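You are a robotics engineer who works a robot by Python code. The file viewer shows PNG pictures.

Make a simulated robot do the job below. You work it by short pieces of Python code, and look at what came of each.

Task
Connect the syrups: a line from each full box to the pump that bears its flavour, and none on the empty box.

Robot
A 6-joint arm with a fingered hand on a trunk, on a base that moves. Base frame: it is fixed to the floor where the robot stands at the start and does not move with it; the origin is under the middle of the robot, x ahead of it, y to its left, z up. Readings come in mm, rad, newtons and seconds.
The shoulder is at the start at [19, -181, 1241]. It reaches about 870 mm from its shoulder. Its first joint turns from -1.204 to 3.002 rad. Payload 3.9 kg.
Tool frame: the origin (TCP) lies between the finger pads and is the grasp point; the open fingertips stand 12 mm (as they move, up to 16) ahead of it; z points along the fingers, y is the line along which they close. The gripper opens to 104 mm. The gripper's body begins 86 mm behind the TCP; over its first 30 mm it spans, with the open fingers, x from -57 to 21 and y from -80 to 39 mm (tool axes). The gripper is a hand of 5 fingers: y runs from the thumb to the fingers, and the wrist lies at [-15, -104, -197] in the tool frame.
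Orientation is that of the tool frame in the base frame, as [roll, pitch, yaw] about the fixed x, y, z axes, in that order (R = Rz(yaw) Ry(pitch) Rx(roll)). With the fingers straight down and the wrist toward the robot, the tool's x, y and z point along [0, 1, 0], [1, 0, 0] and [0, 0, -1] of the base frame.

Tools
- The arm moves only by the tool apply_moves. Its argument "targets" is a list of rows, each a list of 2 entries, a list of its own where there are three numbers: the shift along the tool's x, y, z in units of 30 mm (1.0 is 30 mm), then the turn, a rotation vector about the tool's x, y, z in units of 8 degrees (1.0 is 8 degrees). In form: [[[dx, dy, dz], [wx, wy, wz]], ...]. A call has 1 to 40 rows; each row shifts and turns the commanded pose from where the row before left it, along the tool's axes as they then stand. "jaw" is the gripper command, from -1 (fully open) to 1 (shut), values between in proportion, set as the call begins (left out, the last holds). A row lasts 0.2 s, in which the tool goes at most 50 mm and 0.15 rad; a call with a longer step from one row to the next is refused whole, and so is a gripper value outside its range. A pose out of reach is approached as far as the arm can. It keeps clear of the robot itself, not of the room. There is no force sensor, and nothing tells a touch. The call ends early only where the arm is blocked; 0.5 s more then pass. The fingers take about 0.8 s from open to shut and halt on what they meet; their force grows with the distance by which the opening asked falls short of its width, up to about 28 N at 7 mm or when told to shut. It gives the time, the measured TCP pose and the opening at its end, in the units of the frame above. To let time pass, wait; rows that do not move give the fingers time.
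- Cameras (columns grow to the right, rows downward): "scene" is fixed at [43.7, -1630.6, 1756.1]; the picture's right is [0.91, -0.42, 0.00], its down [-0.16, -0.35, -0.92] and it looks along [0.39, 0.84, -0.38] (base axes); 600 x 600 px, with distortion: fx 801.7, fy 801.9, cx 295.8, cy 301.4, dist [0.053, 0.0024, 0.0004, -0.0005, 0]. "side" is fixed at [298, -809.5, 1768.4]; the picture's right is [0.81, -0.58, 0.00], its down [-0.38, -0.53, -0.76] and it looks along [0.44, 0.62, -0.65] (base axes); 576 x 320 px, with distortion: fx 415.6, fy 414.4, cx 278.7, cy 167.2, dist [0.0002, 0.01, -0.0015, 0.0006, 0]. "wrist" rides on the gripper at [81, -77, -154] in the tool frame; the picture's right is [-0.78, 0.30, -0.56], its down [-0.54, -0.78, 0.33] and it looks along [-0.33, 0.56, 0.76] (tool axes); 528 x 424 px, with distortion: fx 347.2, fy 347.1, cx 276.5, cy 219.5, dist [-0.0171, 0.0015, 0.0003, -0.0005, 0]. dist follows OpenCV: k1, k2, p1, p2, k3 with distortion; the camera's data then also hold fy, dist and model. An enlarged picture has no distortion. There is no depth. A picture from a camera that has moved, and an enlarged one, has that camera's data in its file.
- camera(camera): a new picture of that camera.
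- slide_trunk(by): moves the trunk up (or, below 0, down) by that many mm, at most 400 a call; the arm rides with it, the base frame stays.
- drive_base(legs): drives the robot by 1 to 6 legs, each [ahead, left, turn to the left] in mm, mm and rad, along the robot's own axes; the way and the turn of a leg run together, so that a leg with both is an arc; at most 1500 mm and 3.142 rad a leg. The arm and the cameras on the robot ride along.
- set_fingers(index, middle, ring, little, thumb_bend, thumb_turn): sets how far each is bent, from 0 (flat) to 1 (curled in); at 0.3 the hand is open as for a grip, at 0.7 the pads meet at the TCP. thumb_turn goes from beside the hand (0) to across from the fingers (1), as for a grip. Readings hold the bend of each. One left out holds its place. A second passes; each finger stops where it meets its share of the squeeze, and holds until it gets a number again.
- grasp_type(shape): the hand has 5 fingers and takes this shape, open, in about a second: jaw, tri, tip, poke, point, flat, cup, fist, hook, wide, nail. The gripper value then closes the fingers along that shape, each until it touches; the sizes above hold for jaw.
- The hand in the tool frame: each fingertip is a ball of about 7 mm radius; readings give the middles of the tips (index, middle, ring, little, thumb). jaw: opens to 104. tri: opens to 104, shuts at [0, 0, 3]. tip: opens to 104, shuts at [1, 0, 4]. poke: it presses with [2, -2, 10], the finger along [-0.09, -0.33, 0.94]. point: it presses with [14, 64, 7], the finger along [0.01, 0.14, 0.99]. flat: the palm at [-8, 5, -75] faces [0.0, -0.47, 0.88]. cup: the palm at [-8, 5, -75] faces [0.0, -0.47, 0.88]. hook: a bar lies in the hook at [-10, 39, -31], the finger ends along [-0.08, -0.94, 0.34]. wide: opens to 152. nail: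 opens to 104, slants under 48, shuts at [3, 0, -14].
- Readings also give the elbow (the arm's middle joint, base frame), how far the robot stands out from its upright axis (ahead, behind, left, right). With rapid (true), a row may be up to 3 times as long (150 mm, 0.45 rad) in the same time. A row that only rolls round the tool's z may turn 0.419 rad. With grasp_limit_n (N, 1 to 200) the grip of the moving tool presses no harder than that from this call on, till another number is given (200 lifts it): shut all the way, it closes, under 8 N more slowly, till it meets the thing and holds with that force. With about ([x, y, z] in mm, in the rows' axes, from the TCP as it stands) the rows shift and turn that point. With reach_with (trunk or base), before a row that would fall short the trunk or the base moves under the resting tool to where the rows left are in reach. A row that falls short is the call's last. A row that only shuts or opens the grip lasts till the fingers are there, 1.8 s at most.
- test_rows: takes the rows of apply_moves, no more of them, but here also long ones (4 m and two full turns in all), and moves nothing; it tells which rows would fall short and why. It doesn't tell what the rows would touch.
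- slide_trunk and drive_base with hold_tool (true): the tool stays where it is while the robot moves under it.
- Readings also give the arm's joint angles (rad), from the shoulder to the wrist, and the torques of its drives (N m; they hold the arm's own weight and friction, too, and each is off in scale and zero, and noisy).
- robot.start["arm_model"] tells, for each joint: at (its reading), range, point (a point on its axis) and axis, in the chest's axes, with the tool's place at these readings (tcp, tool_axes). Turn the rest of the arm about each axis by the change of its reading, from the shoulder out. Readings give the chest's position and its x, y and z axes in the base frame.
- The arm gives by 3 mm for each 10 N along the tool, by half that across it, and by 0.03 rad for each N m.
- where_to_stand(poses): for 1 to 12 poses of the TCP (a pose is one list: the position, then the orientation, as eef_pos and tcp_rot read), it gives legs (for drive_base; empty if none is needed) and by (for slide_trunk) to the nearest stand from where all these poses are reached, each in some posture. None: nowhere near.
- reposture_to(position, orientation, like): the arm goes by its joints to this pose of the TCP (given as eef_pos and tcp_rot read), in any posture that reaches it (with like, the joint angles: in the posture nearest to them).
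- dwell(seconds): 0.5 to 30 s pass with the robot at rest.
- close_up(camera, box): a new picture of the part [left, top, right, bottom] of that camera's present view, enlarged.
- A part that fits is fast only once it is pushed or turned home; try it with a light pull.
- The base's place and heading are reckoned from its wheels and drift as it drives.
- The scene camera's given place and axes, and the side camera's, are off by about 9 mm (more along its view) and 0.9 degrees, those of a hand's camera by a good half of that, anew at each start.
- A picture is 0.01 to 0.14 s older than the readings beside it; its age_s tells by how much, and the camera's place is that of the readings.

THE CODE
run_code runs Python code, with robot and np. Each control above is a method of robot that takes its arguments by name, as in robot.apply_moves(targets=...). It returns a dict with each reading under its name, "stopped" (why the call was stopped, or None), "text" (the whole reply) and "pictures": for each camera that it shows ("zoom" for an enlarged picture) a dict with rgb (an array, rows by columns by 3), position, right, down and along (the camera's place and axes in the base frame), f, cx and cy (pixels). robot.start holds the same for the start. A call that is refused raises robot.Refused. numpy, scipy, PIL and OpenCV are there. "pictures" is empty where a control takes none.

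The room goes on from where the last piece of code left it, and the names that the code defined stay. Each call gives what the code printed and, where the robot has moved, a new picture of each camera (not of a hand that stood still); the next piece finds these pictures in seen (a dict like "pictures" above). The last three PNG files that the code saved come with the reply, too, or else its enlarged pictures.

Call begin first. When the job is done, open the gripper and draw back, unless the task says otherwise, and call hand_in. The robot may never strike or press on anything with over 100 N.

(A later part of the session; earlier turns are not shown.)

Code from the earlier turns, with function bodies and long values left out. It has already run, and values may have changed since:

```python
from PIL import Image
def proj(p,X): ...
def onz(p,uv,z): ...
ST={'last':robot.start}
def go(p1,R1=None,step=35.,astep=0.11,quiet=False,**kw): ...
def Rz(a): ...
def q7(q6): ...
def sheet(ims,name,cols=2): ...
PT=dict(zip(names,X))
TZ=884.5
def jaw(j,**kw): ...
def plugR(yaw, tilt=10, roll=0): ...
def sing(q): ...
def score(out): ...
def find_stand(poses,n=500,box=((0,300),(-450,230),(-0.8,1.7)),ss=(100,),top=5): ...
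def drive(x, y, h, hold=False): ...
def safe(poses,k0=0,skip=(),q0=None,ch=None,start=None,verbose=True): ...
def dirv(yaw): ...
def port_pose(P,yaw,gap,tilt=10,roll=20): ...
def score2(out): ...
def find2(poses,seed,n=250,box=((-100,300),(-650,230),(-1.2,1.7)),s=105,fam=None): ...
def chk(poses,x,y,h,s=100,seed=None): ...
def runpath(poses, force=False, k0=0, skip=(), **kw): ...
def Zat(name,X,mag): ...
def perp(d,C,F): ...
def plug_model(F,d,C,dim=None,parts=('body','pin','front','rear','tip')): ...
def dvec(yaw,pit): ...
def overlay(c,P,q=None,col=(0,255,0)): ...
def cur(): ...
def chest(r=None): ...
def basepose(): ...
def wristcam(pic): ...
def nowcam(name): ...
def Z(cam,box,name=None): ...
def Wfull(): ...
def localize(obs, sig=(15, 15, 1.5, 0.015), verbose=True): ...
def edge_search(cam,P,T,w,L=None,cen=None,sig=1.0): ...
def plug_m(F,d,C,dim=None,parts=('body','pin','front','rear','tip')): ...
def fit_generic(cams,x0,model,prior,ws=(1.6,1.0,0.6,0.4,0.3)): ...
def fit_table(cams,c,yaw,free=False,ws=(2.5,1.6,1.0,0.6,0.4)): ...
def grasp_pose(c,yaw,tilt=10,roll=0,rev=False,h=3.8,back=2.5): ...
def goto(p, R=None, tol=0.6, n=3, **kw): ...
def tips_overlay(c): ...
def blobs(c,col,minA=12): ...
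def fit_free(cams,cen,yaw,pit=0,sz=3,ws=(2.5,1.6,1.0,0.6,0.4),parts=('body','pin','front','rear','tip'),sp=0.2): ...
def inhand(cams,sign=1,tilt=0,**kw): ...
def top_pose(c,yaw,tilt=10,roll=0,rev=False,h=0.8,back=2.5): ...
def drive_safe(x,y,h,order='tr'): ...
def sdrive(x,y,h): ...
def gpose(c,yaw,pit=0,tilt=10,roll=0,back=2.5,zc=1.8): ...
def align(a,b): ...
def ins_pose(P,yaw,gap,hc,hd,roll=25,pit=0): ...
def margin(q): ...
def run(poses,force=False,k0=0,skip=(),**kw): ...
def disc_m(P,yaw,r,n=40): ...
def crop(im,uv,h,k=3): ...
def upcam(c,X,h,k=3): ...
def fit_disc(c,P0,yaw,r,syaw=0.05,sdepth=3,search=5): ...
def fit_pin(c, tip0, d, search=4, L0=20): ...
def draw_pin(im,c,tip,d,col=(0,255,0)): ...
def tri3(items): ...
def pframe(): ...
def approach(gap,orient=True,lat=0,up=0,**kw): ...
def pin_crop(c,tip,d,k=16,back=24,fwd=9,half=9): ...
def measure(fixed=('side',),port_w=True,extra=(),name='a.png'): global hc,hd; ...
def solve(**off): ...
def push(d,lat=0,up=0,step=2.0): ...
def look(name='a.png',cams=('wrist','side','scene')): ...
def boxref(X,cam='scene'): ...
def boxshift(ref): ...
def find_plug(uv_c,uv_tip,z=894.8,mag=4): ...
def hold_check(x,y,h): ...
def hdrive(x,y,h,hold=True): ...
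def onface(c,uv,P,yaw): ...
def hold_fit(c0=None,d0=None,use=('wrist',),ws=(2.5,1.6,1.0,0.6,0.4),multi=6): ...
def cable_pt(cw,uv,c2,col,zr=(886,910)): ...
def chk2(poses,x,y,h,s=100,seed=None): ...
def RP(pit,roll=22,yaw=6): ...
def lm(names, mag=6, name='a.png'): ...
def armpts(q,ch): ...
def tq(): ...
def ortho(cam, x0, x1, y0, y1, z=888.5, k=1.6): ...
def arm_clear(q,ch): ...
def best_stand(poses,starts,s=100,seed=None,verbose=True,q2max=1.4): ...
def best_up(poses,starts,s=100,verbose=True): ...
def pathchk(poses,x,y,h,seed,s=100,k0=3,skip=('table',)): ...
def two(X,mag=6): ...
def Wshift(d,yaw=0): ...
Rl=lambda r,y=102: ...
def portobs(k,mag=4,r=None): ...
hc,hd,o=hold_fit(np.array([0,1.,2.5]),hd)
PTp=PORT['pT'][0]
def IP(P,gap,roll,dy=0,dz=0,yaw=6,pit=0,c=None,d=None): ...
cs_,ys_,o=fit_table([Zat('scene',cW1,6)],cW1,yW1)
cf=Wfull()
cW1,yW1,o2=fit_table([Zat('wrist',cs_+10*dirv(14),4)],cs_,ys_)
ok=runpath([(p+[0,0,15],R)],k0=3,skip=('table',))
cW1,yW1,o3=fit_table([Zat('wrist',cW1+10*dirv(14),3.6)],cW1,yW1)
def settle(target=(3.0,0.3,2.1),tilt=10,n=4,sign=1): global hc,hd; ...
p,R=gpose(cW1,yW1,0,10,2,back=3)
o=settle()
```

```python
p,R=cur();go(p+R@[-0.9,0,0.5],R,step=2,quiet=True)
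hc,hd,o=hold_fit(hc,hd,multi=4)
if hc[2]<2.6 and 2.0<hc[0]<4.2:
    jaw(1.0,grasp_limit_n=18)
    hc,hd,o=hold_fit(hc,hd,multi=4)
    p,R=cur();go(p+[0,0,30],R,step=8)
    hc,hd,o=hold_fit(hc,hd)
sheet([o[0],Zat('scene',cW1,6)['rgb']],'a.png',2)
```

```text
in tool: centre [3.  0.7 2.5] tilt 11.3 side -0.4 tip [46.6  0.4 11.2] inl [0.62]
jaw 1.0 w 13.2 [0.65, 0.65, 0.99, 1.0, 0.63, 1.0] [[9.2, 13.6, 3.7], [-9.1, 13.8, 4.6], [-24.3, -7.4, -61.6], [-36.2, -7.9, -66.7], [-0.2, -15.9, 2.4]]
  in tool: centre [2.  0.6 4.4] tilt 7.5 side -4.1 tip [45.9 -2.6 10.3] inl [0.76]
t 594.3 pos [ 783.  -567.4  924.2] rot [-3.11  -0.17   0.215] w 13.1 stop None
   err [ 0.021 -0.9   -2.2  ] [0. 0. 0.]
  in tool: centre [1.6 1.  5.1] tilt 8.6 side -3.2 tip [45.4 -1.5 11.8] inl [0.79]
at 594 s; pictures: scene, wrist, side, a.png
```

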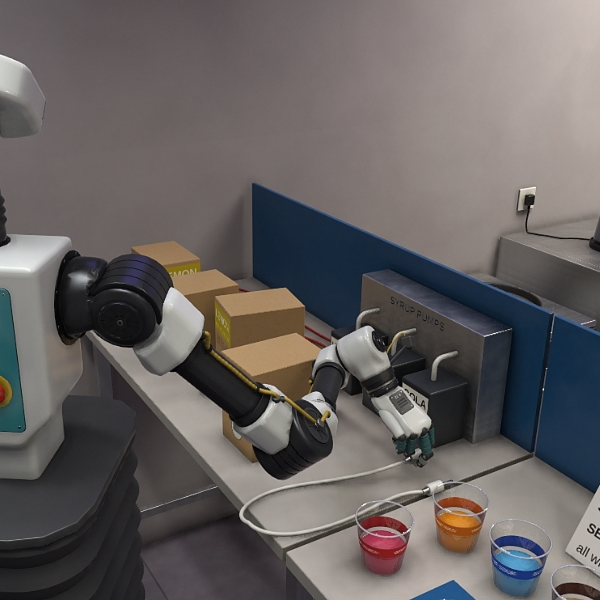

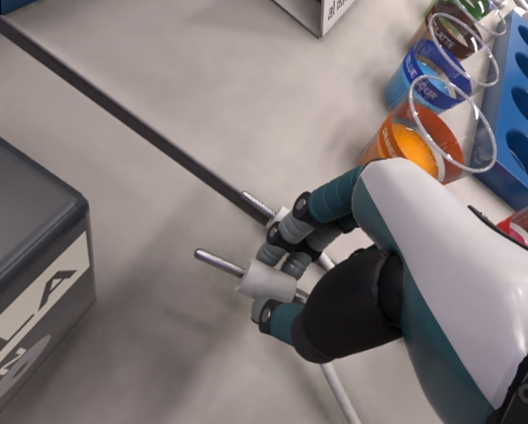

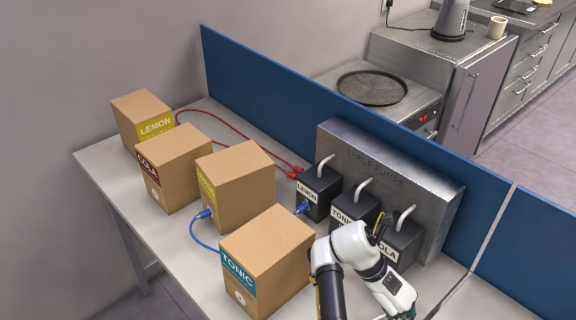

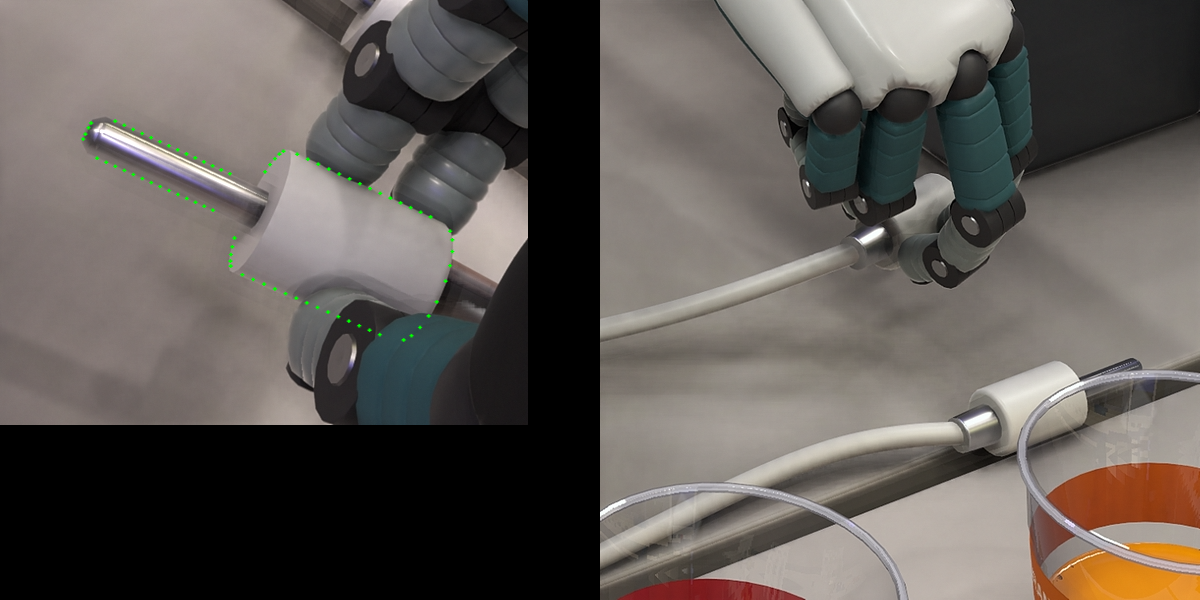

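```python
p,R=cur();c=p+R@hc
goto(p+[0,0,894.8+0.8-c[2]],R,step=6,n=1)
jaw(0.35)
hc,hd,o=hold_fit(np.array([2.5,0,3.]),np.array([0.985,0,0.174]),multi=5)
p,R=cur();c=p+R@hc;d=R@hd;print(c,np.degrees(np.arctan2(d[1],d[0])))
cW1,yW1,o2=fit_table([Zat('wrist',c+10*dirv(14),3.6)],c,np.degrees(np.arctan2(d[1],d[0])))
p1,R1_=gpose(cW1,yW1,0,9,0,back=3.3);p1[2]=p[2]
go(p1,R1_,step=3,quiet=True)
t0=np.array(ST['last']['joint torques'])
for k in range(4):
    hc,hd,o=hold_fit(hc,hd,multi=4)
    p,R=cur();e=R@[hc[0]-3.2,hc[1]-0.3,0]
    if hc[2]<0.9:break
    go(p+[e[0]*0.7,e[1]*0.7,-1.0],R,step=2,quiet=True);dt=np.array(ST['last']['joint torques'])-t0
    print('   z',cur()[0][2].round(1),dt.round(2),[ST['last']['fingertips'][i] for i in (0,1,4)])
    if abs(dt[3])>0.9 or abs(dt[0])>1.6:break
hc,hd,o=hold_fit(hc,hd,multi=4)
sheet([o[0],Zat('scene',cW1,6)['rgb']],'a.png',2)
```

```text
goto 1 at [ 805.4 -552.2  902.3] err [ 1.3 -1.2  1.9] [0. 0. 0.] w 13.1 None
jaw 0.35 w 33.3 [0.57, 0.57, 0.97, 0.97, 0.57, 1.0] [[9.4, 24.2, 4.5], [-9.3, 23.8, 3.9], [-25.5, -7.0, -58.0], [-35.8, -8.1, -63.0], [0.1, -24.9, 3.1]]
  in tool: centre [2.6 0.1 6.5] tilt 12.3 side 0.2 tip [46.   0.3 16. ] inl [0.78]
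[ 807.013 -549.365  895.882] 13.818246099183208
centre [ 806.9 -549.7  895.1] yaw 14.5 pitch -0.8 dims [10.3 29.5  3.1 29.7] inl [0.8]
  in tool: centre [3.3 0.6 6.9] tilt 11.6 side 0.6 tip [46.9  1.1 15.8] inl [0.76]
   z 900.9 [-1.08  0.68 -0.2   0.22  0.11  0.12  0.08] [[9.4, 24.2, 4.5], [-9.3, 23.8, 3.9], [0.1, -24.9, 3.1]]
  in tool: centre [ 2.4 -0.2  7. ] tilt 10.9 side -0.5 tip [46.1 -0.6 15.4] inl [0.65]
   z 900.0 [-0.04 -0.29  0.1   0.08 -0.06  0.13  0.11] [[9.4, 24.2, 4.5], [-9.3, 23.8, 3.9], [0.1, -24.9, 3.1]]
  in tool: centre [3.1 0.4 6.2] tilt 10.9 side -0.5 tip [46.7  0.  14.6] inl [0.64]
   z 898.4 [-1.03  0.59  0.08  0.4   0.11  0.14  0.11] [[9.4, 24.2, 4.5], [-9.3, 23.8, 3.9], [0.1, -24.9, 3.1]]
  in tool: centre [3.5 0.1 5.5] tilt 10.8 side -0.6 tip [47.1 -0.3 13.8] inl [0.66]
   z 897.0 [-0.09 -0.41 -0.06  0.18 -0.07  0.15  0.03] [[9.4, 24.2, 4.5], [-9.3, 23.8, 3.9], [0.1, -24.9, 3.1]]
  in tool: centre [3.3 0.  4.7] tilt 10.8 side -0.5 tip [46.9 -0.4 13. ] inl [0.64]
at 599 s; pictures: scene, wrist, side, a.png
```

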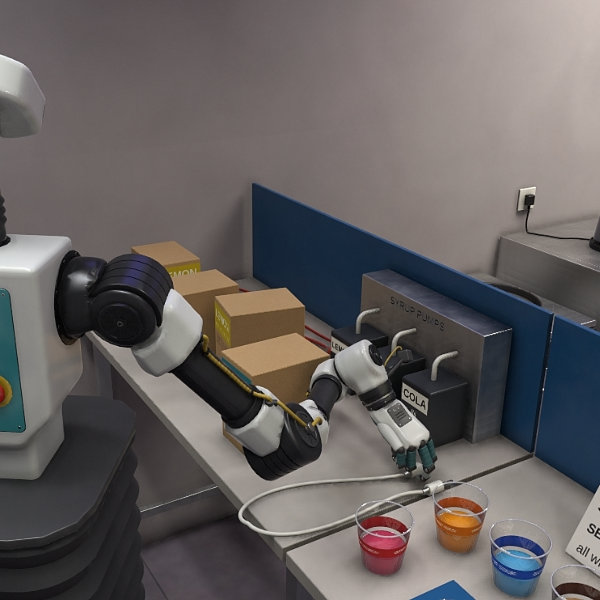

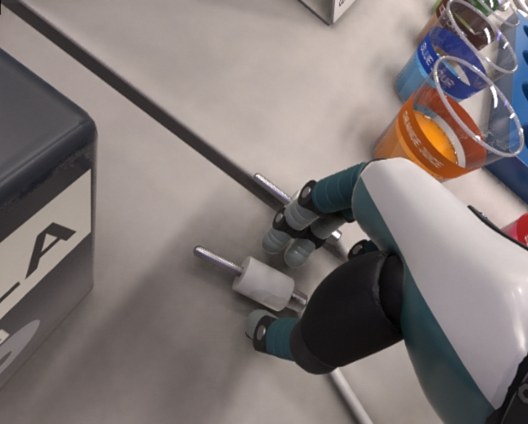

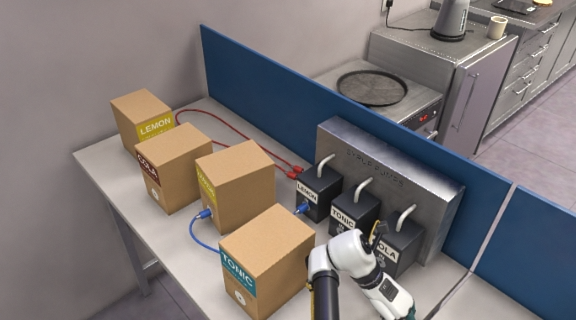

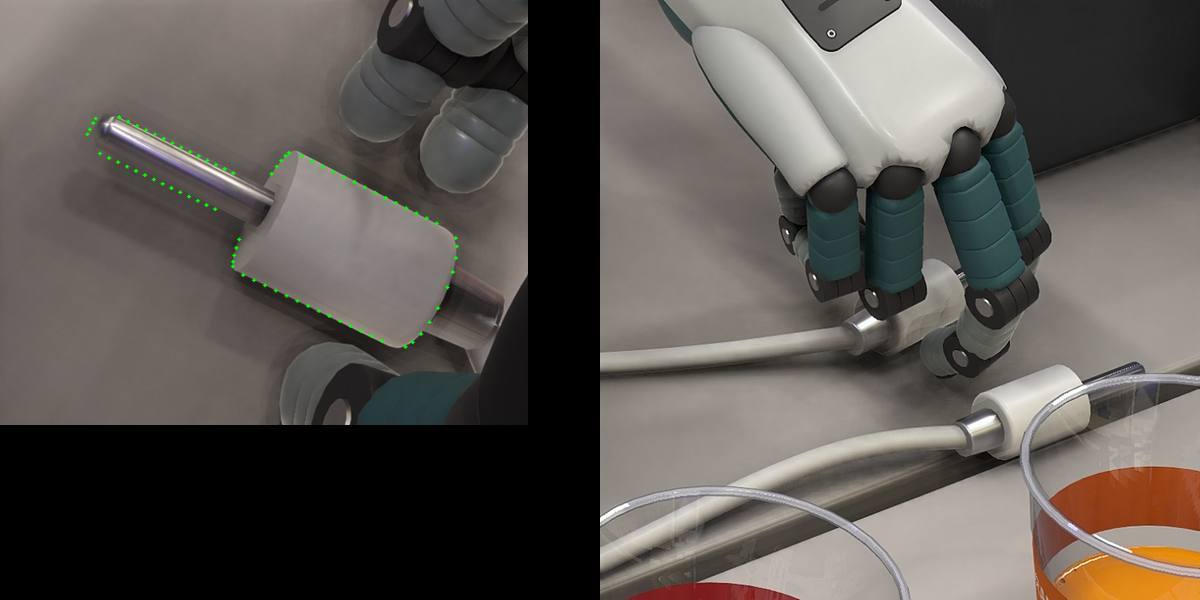

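```python
for k in range(5):
    p,R=cur();e=R@[hc[0]-3.2,hc[1]-0.3,0]
    go(p+[e[0]*0.5,e[1]*0.5,-1.0],R,step=2,quiet=True);dt=np.array(ST['last']['joint torques'])-t0
    print('   z',cur()[0][2].round(1),dt.round(2),[ST['last']['fingertips'][i] for i in (0,1,4)])
    hc,hd,o=hold_fit(hc,hd,multi=4)
    if hc[2]<1.0 or dt[3]<-0.7 or dt[0]<-2.2:break
sheet([o[0],Zat('scene',cW1,6)['rgb']],'a.png',2)
```

```text
z 897.9 [-0.07 -0.38 -0.02  0.33 -0.07  0.14  0.04] [[9.4, 24.2, 4.5], [-9.3, 23.8, 3.9], [0.1, -24.9, 3.1]]
  in tool: centre [ 3.3 -0.1  3.4] tilt 11.1 side -0.3 tip [46.9 -0.3 12. ] inl [0.64]
   z 896.4 [-0.01 -0.25  0.04  0.13  0.02  0.12  0.03] [[9.4, 24.2, 4.5], [-9.3, 23.8, 3.9], [0.1, -24.9, 3.1]]
  in tool: centre [3.2 0.5 2.5] tilt 11.0 side -0.5 tip [46.8  0.1 11. ] inl [0.69]
   z 894.9 [ 0.09 -0.23 -0.11  0.15 -0.06  0.13  0.04] [[9.4, 24.2, 4.5], [-9.3, 23.8, 3.9], [0.1, -24.9, 3.1]]
  in tool: centre [3.1 0.6 1.6] tilt 11.1 side -0.3 tip [46.7  0.3 10.1] inl [0.66]
   z 894.6 [-0.93  0.24  0.01  0.07  0.03  0.13  0.06] [[9.4, 24.2, 4.5], [-9.3, 23.8, 3.9], [0.1, -24.9, 3.1]]
  in tool: centre [3.5 0.2 0.7] tilt 10.9 side -0.4 tip [47.1 -0.1  9.1] inl [0.69]
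at 601 s; pictures: scene, wrist, side, a.png
```

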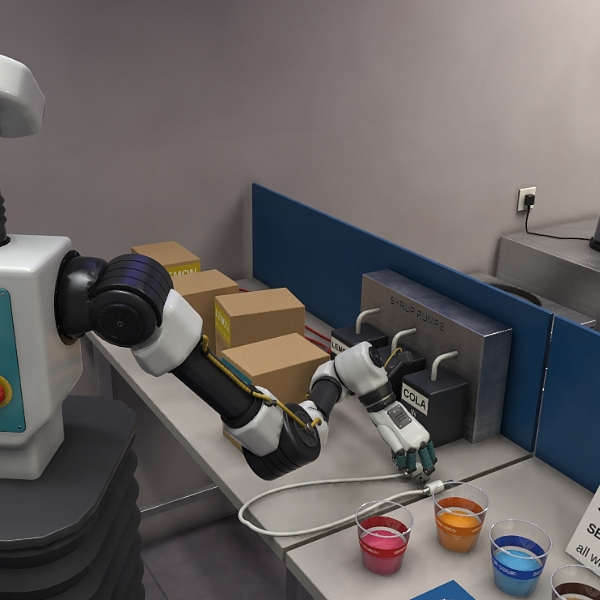

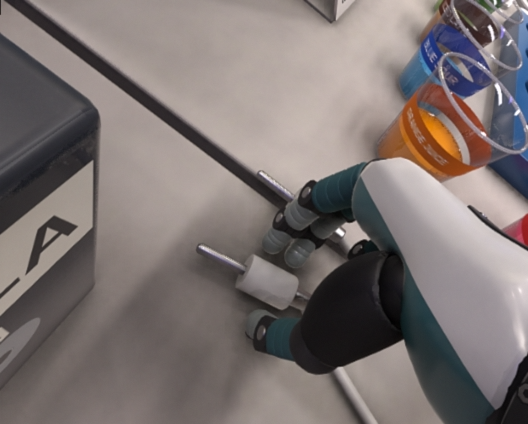

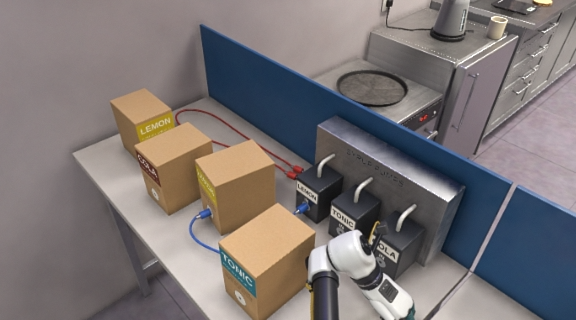

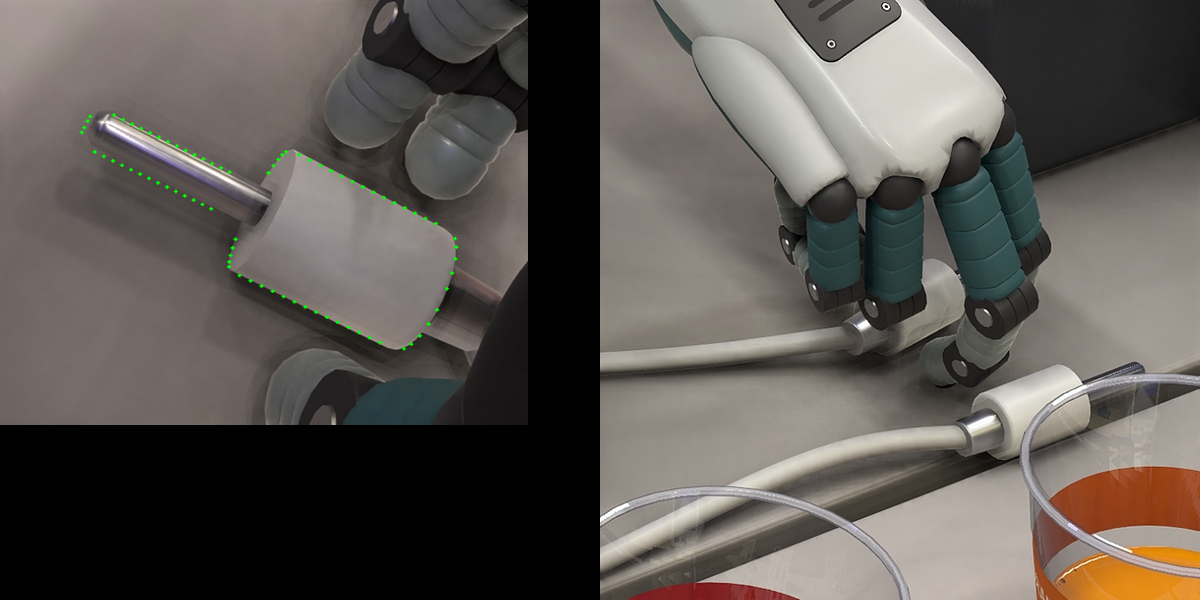

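```python
jaw(1.0,grasp_limit_n=18)
hc,hd,o=hold_fit(hc,hd,multi=4)
p,R=cur();go(p+[0,0,30],R,step=8)
hc,hd,o=hold_fit(hc,hd);print(ST['last']['fingertips'])
sheet([o[0],Zat('scene',cW1,6)['rgb']],'a.png',2)
```

```text
jaw 1.0 w 13.9 [0.65, 0.65, 0.98, 0.99, 0.63, 1.0] [[9.8, 13.2, 5.9], [-9.3, 13.7, 4.1], [-25.3, -7.5, -60.8], [-36.0, -7.6, -66.6], [0.2, -16.6, 3.8]]
  in tool: centre [2.6 0.3 2.3] tilt 7.0 side -5.3 tip [46.6 -3.8  7.6] inl [0.65]
t 604.2 pos [ 782.3 -567.1  923.1] rot [-3.14  -0.161  0.229] w 13.8 stop None
   err [-1.    -0.023 -0.6  ] [0. 0. 0.]
  in tool: centre [2.8 0.2 2.4] tilt 7.9 side -4.7 tip [46.7 -3.4  8.5] inl [0.76]
[[10.0, 12.1, 5.3], [-7.6, 14.3, 2.9], [-25.2, -4.4, -66.4], [-36.8, -5.0, -70.9], [0.2, -16.6, 3.8]]
at 604 s; pictures: scene, wrist, side, a.png
```

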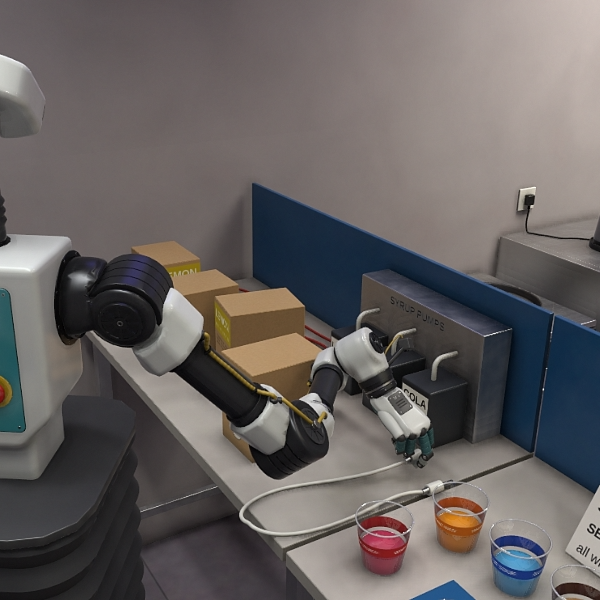

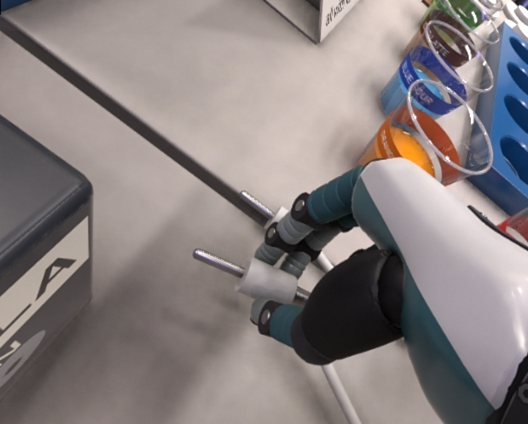

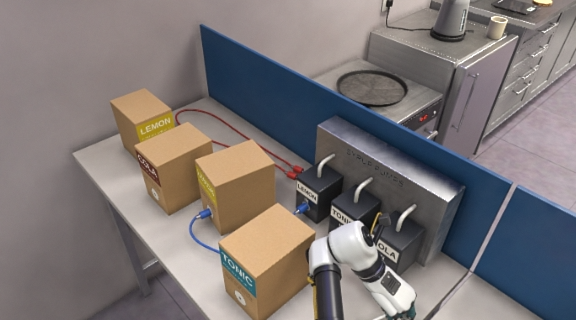

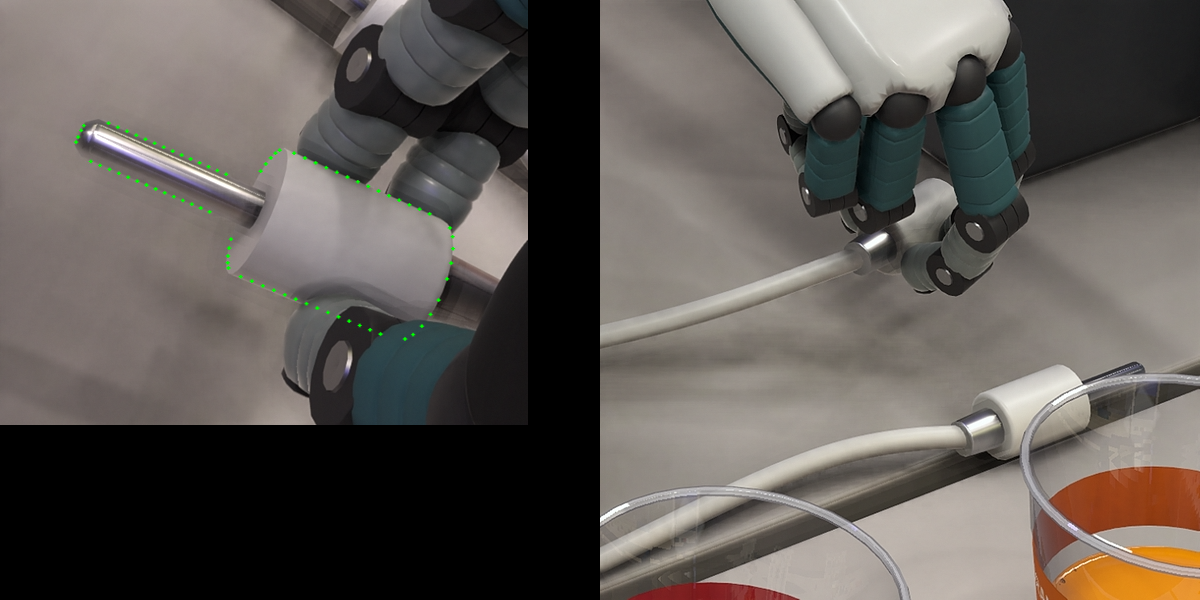

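```python
b_=basepose();cp_,cR_=chest();CH_REL=(Rz(-np.degrees(b_[2]))@(cp_-np.r_[b_[:2],0]),Rz(-np.degrees(b_[2]))@cR_);print(CH_REL)
def chest_at(x,y,h,s=None):
    M=Rz(np.degrees(h));return np.array([x,y,0])+M@CH_REL[0],M@CH_REL[1]
hc_=hc.copy();hd_=np.array([1,np.tan(np.radians(-3.5)),np.tan(np.radians(9.5))]);hd_/=np.linalg.norm(hd_)
way=[IP(PTp,20,14,-150,12,8),IP(PTp,14,20,-100,10,8),IP(PTp,12,26,-45,8),IP(PTp,12,30,0,0),IP(PTp,-32,30)]
for st in [(90,-548,1.23),(95,-560,1.25)]: pathchk(way,*st,q7([-0.2,1.0,1.3,0.6,-1.6,2.5]),s=110,skip=('table',))
print(basepose())
```

```text
(array([ -32.899,   -6.241, 1349.196]), array([[ 1.   ,  0.001,  0.   ],
       [-0.001,  1.   , -0.004],
       [-0.   ,  0.004,  1.   ]]))
stand 90 -548 1.23 base 134 first 0.0 [ 0.07  0.96  1.36  0.63 -1.79  2.59] (27.1, 'fore', 'tonic') 54
[ 806. -430.  938.] err 0.0 marg 0.22 sing 56 [ 0.23  0.87  1.27  0.56 -1.77  2.53] (35.5, 'neck2', 'tonic') (25.5, 'fore', 'tonic')
[ 802. -373.  936.] err 0.0 marg 0.24 sing 63 [ 0.39  0.76  1.16  0.49 -1.74  2.53] (17.3, 'neck', 'tonic') (28.6, 'fore', 'tonic')
[ 797. -328.  928.] err 0.0 marg 0.28 sing 66 [ 0.51  0.67  1.05  0.42 -1.68  2.51] (8.7, 'palm4', 'tonic') (24.6, 'fore', 'tonic')
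[ 841. -324.  928.] err 0.0 marg 0.40 sing 28 [ 0.81  0.64  0.56  0.27 -1.49  2.32] (0.5, 'thbase', 'pT') (28.4, 'el', 'tonic')
stand 95 -560 1.25 base 128 first 0.0 [ 0.05  0.98  1.38  0.66 -1.79  2.62] (28.3, 'fore', 'tonic') 53
[ 806. -430.  938.] err 0.0 marg 0.22 sing 56 [ 0.22  0.87  1.29  0.58 -1.78  2.57] (35.5, 'neck2', 'tonic') (26.0, 'fore', 'tonic')
[ 802. -373.  936.] err 0.0 marg 0.24 sing 63 [ 0.38  0.77  1.18  0.5  -1.75  2.56] (17.3, 'neck', 'tonic') (28.9, 'fore', 'tonic')
[ 797. -328.  928.] err 0.0 marg 0.28 sing 66 [ 0.5   0.68  1.06  0.43 -1.68  2.53] (8.7, 'palm4', 'tonic') (25.0, 'fore', 'tonic')
[ 841. -324.  928.] err 0.0 marg 0.39 sing 31 [ 0.79  0.65  0.59  0.28 -1.5   2.34] (0.5, 'thbase', 'pT') (28.5, 'fore', 'tonic')
[ 108.779 -531.109    1.043]
at 604 s; pictures: none, as the robot has not moved
```

```python
ok=runpath([IP(PTp,28,8,-200,15,11),IP(PTp,32,14,-150,15,8)],k0=3,skip=('table',))
if ok: ok=hdrive(100,-555,1.26)
hc,hd,o=hold_fit(hc,hd);print(ST['last']['grip_width'])
L=lm(['pC','pT','TbBR','TtBR'],3)
```

```text
[ 793. -482.  943.] err 0.0 marg 0.09 sing 76 [ 0.33  0.66  1.35  0.24 -1.92  2.37] (49.7, 'wrist', 'tonic') (24.1, 'fore', 'tonic')
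t 605.4 pos [ 774.3 -497.   942.7] rot [-2.888 -0.148  0.015] w 13.8 stop None
   err [ 0.268  0.908 -0.148] [0.332, 0.651, 0.0, 1.363, 0.236, -1.932, 2.377]
hold check err 0.0 marg 0.09 sing 43 base 118 (23.9, 'fore', 'tonic') [-0.12  1.09  1.53  0.82 -1.74  2.78]
  base [  98.01 -558.37    1.25] tool [ 794.  -487.3  943.4] None
  in tool: centre [2.6 0.1 2.1] tilt 9.2 side -2.1 tip [46.4 -1.5  9.3] inl [0.68]
13.9
pC [266.  211.3] px/mm 5.0
pT not in view [-48.432 562.477]
TbBR not in view [254.753 500.425]
TtBR not in view [ 582.529 1103.785]
at 608 s; pictures: scene, wrist, side, a.png
```

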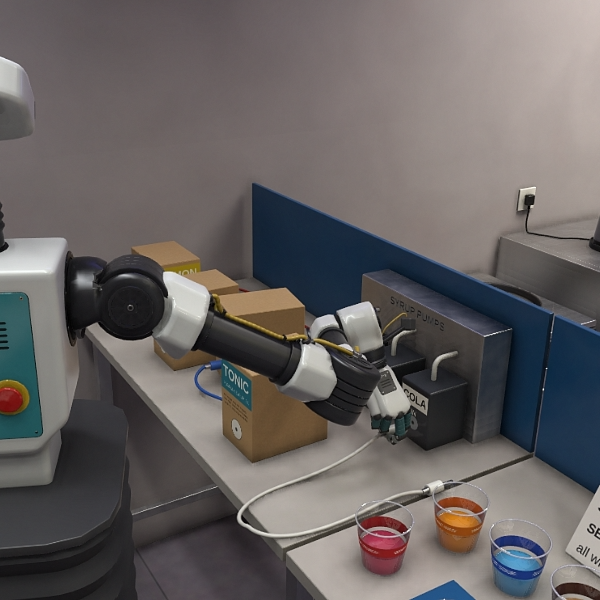

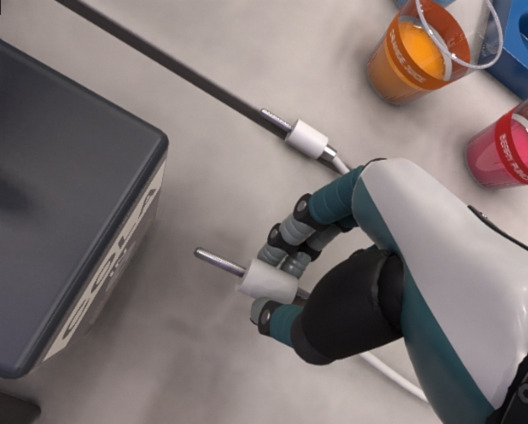

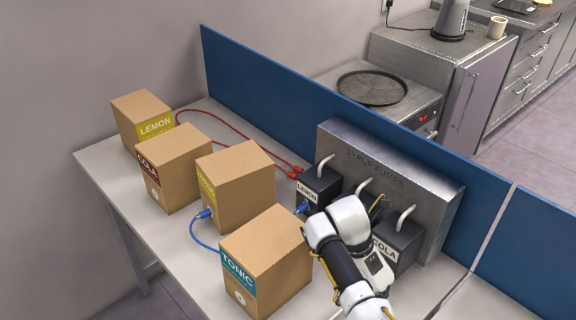

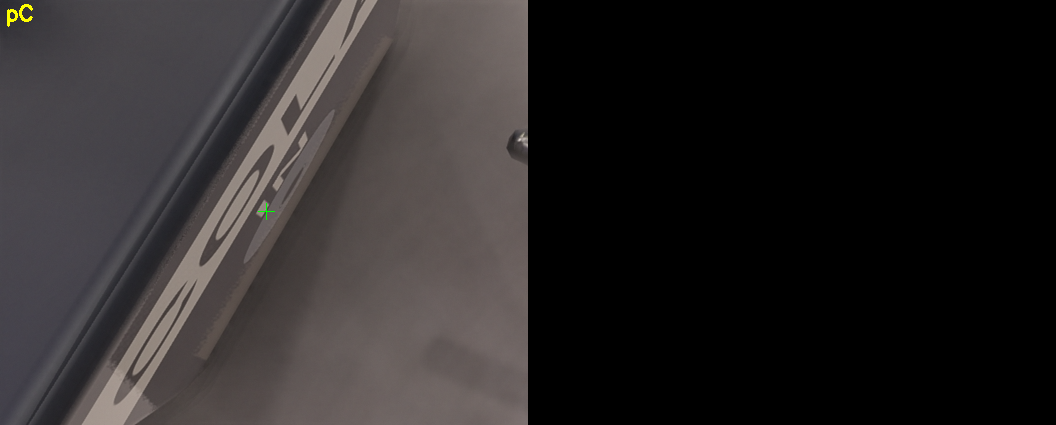

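```python
cW2,yW2,o=fit_table([Zat('scene',np.array([812,-617,894.]),6)],np.array([813,-616,894.8]),6)
cf=Wfull()
c_,y_,o2=fit_table([Zat('wrist',onz(cf,(300,135),894.),5)],onz(cf,(307,139),894.),6)
cw=Zat('wrist',PT['pC'],4.5);P,yw,fr=fit_disc(cw,onz(L['pC'][0],(290,186),927),6,15.05,syaw=3,sdepth=1.5);print(P,yw,fr,P-PT['pC'],c_-cW2)
a=onz(cf,(85,2),TZ);b=onz(cf,(262,114),TZ);print('seam',a,b,np.degrees(np.arctan2(*(a-b)[[1,0]])))
sheet(o+o2+[overlay(cw,disc_m(P,yw,15.05)[0])],'a.png',3)
```

```text
centre [ 810.5 -616.6  895.2] yaw 7.1 pitch -0.9 dims [10.3 29.5  3.1 29.7] inl [0.95]
centre [ 810.4 -614.3  895.1] yaw 4.3 pitch -0.9 dims [10.3 29.5  3.1 29.7] inl [0.93]
[ 869.132 -456.62   928.189] 4.910357509433111 0.95 [-0.832 -5.915  1.181] [-0.158  2.239 -0.08 ]
seam [1001.945 -604.788  884.5  ] [ 851.328 -616.04   884.5  ] 4.272459152544627
at 608 s; pictures: a.png
```

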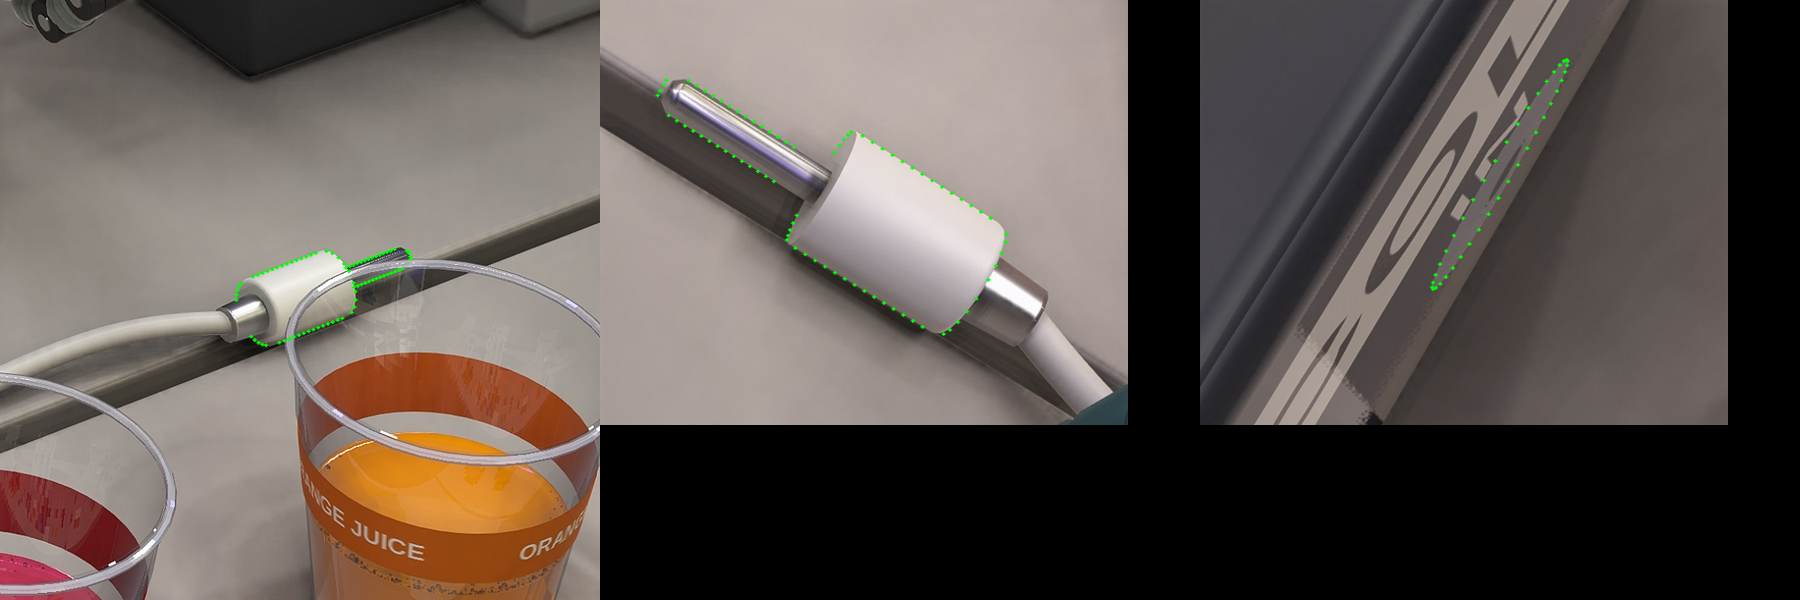

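```python
Wshift(np.zeros(3),1.5)
cw=Zat('wrist',PT['pC'],4.5);P,yw,fr=fit_disc(cw,onz(cw,proj(cw,P)[0],927),6,15.05,syaw=3,sdepth=0.7,search=7);print(P,yw,fr)
d=PT['pC']-P;d[2]=0;Wshift(d);print(cur()[0],basepose())
hc_=hc.copy();hd_=np.array([1,np.tan(np.radians(-3.0)),np.tan(np.radians(9.3))]);hd_/=np.linalg.norm(hd_)
refT=boxref(PT['TtFR']);refT2=boxref(PT['TtFL'])
ok=runpath([IP(PTp,26,20,-100,12,7),IP(PTp,22,24,-62,12,6,-3)],k0=3,skip=('table',))
hc,hd,o=hold_fit(hc,hd);print(ST['last']['grip_width'])
cw=Zat('wrist',PTp,4.5);P,yw,fr=fit_disc(cw,PTp,6,15.05,syaw=2,sdepth=1.0);print(P-PTp,yw,fr)
sheet([overlay(cw,disc_m(P,yw,15.05)[0]),Zat('scene',PTp+[-60,-40,60],4)['rgb'],Zat('side',PTp+[-60,-40,60],4)['rgb']],'a.png',3)
```

```text
[ 868.43  -454.666  926.478] 6.389917065789122 0.8666666666666667
[ 795.578 -483.36   943.396] [ 101.644 -572.603    1.274]
[ 794. -391.  943.] err 0.0 marg 0.19 sing 61 [ 0.3   0.83  1.27  0.61 -1.82  2.61] (20.5, 'neck', 'tonic') (35.6, 'fore', 'tonic')
t 609.4 pos [ 777.7 -410.1  943.1] rot [-2.723 -0.079 -0.055] w 13.5 stop None
   err [-0.148  0.805  1.077] [0.286, 0.84, 0.0, 1.299, 0.616, -1.833, 2.628]
  in tool: centre [2.3 0.4 2.4] tilt 8.4 side -2.9 tip [46.2 -1.8  8.9] inl [0.81]
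13.5
[-1.874 -2.501  1.644] 5.93381367760271 0.6666666666666666
at 609 s; pictures: scene, wrist, side, a.png
```

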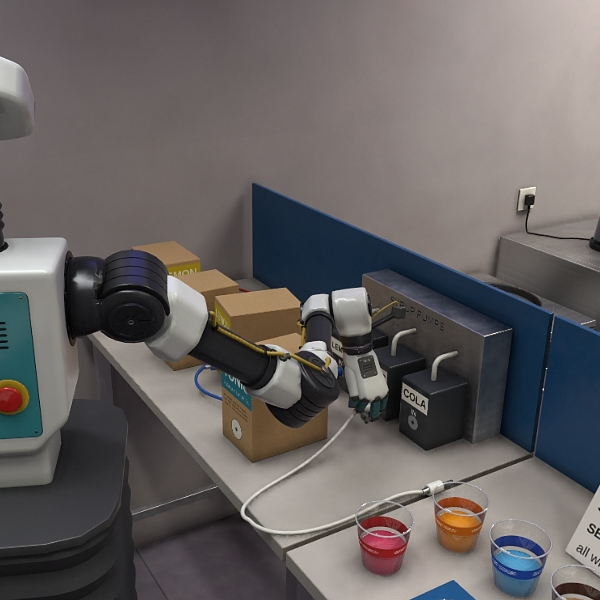

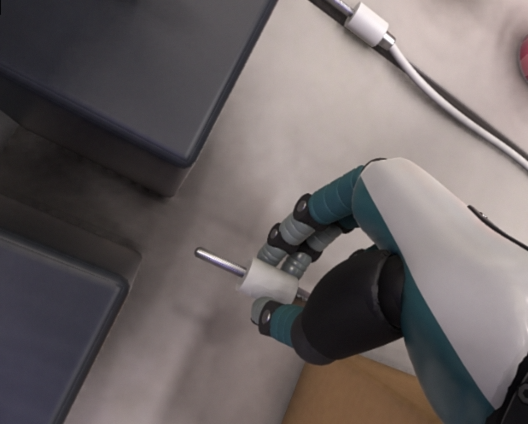

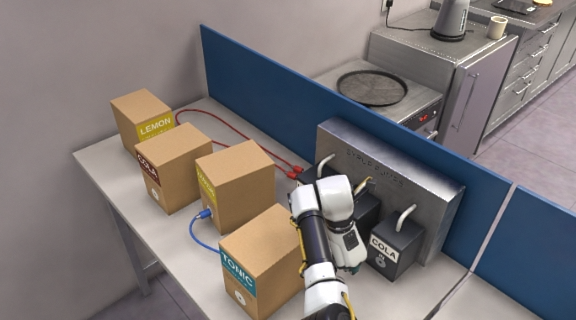

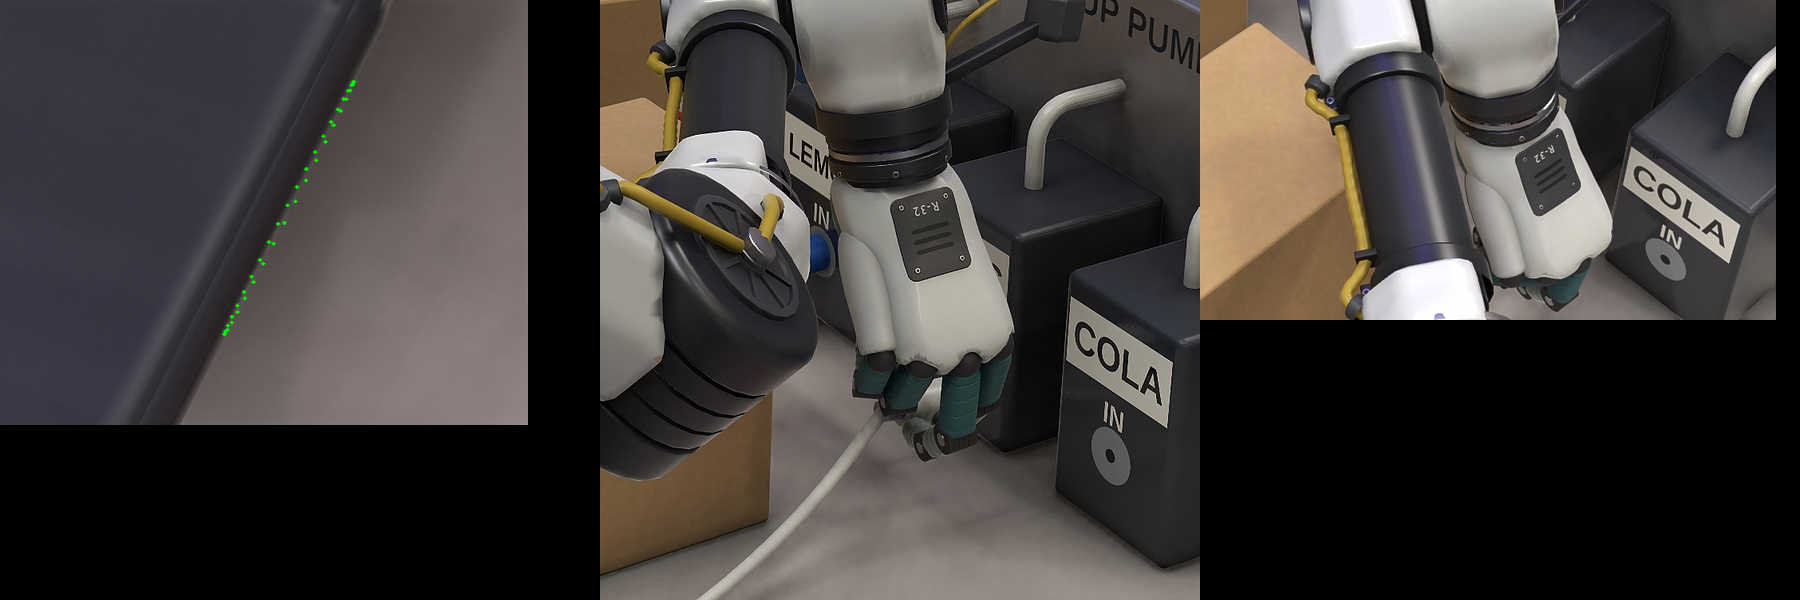

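```python
ok=runpath([IP(PTp,15,27,-35,8,6,-1),IP(PTp,12,29,0,1)],k0=3,skip=('table',))
G=dict(P=PTp.copy(),yaw=6,r=15.05,tipoff=np.array([-0.2,0.2,1.5]))
measure(fixed=('scene',),port_w=False)
print(boxshift(refT2),ST['last']['grip_width'])
cf=Wfull();Image.fromarray(cf['rgb']).resize((1056,848),Image.LANCZOS).save('c.png')
```

```text
[ 798. -328.  929.] err 0.0 marg 0.27 sing 67 [ 0.47  0.69  1.09  0.43 -1.7   2.56] (9.2, 'palm4', 'tonic') (25.1, 'fore', 'tonic')
t 610.3 pos [ 784.4 -347.8  927.3] rot [-2.629 -0.109 -0.073] w 13.5 stop None
   err [ 0.133  0.813 -1.202] [0.463, 0.695, 0.0, 1.114, 0.445, -1.721, 2.569]
  in tool: centre [2.6 0.1 1.8] tilt 9.7 side -2.5 tip [46.4 -1.8  9.3] inl [0.65]
   scene port [ 856.51 -321.42  926.33] 0.75
(array([-19.7,  19.4]), 0.92) 13.5
at 610 s; pictures: scene, wrist, side, a.png, b.png, c.png
```

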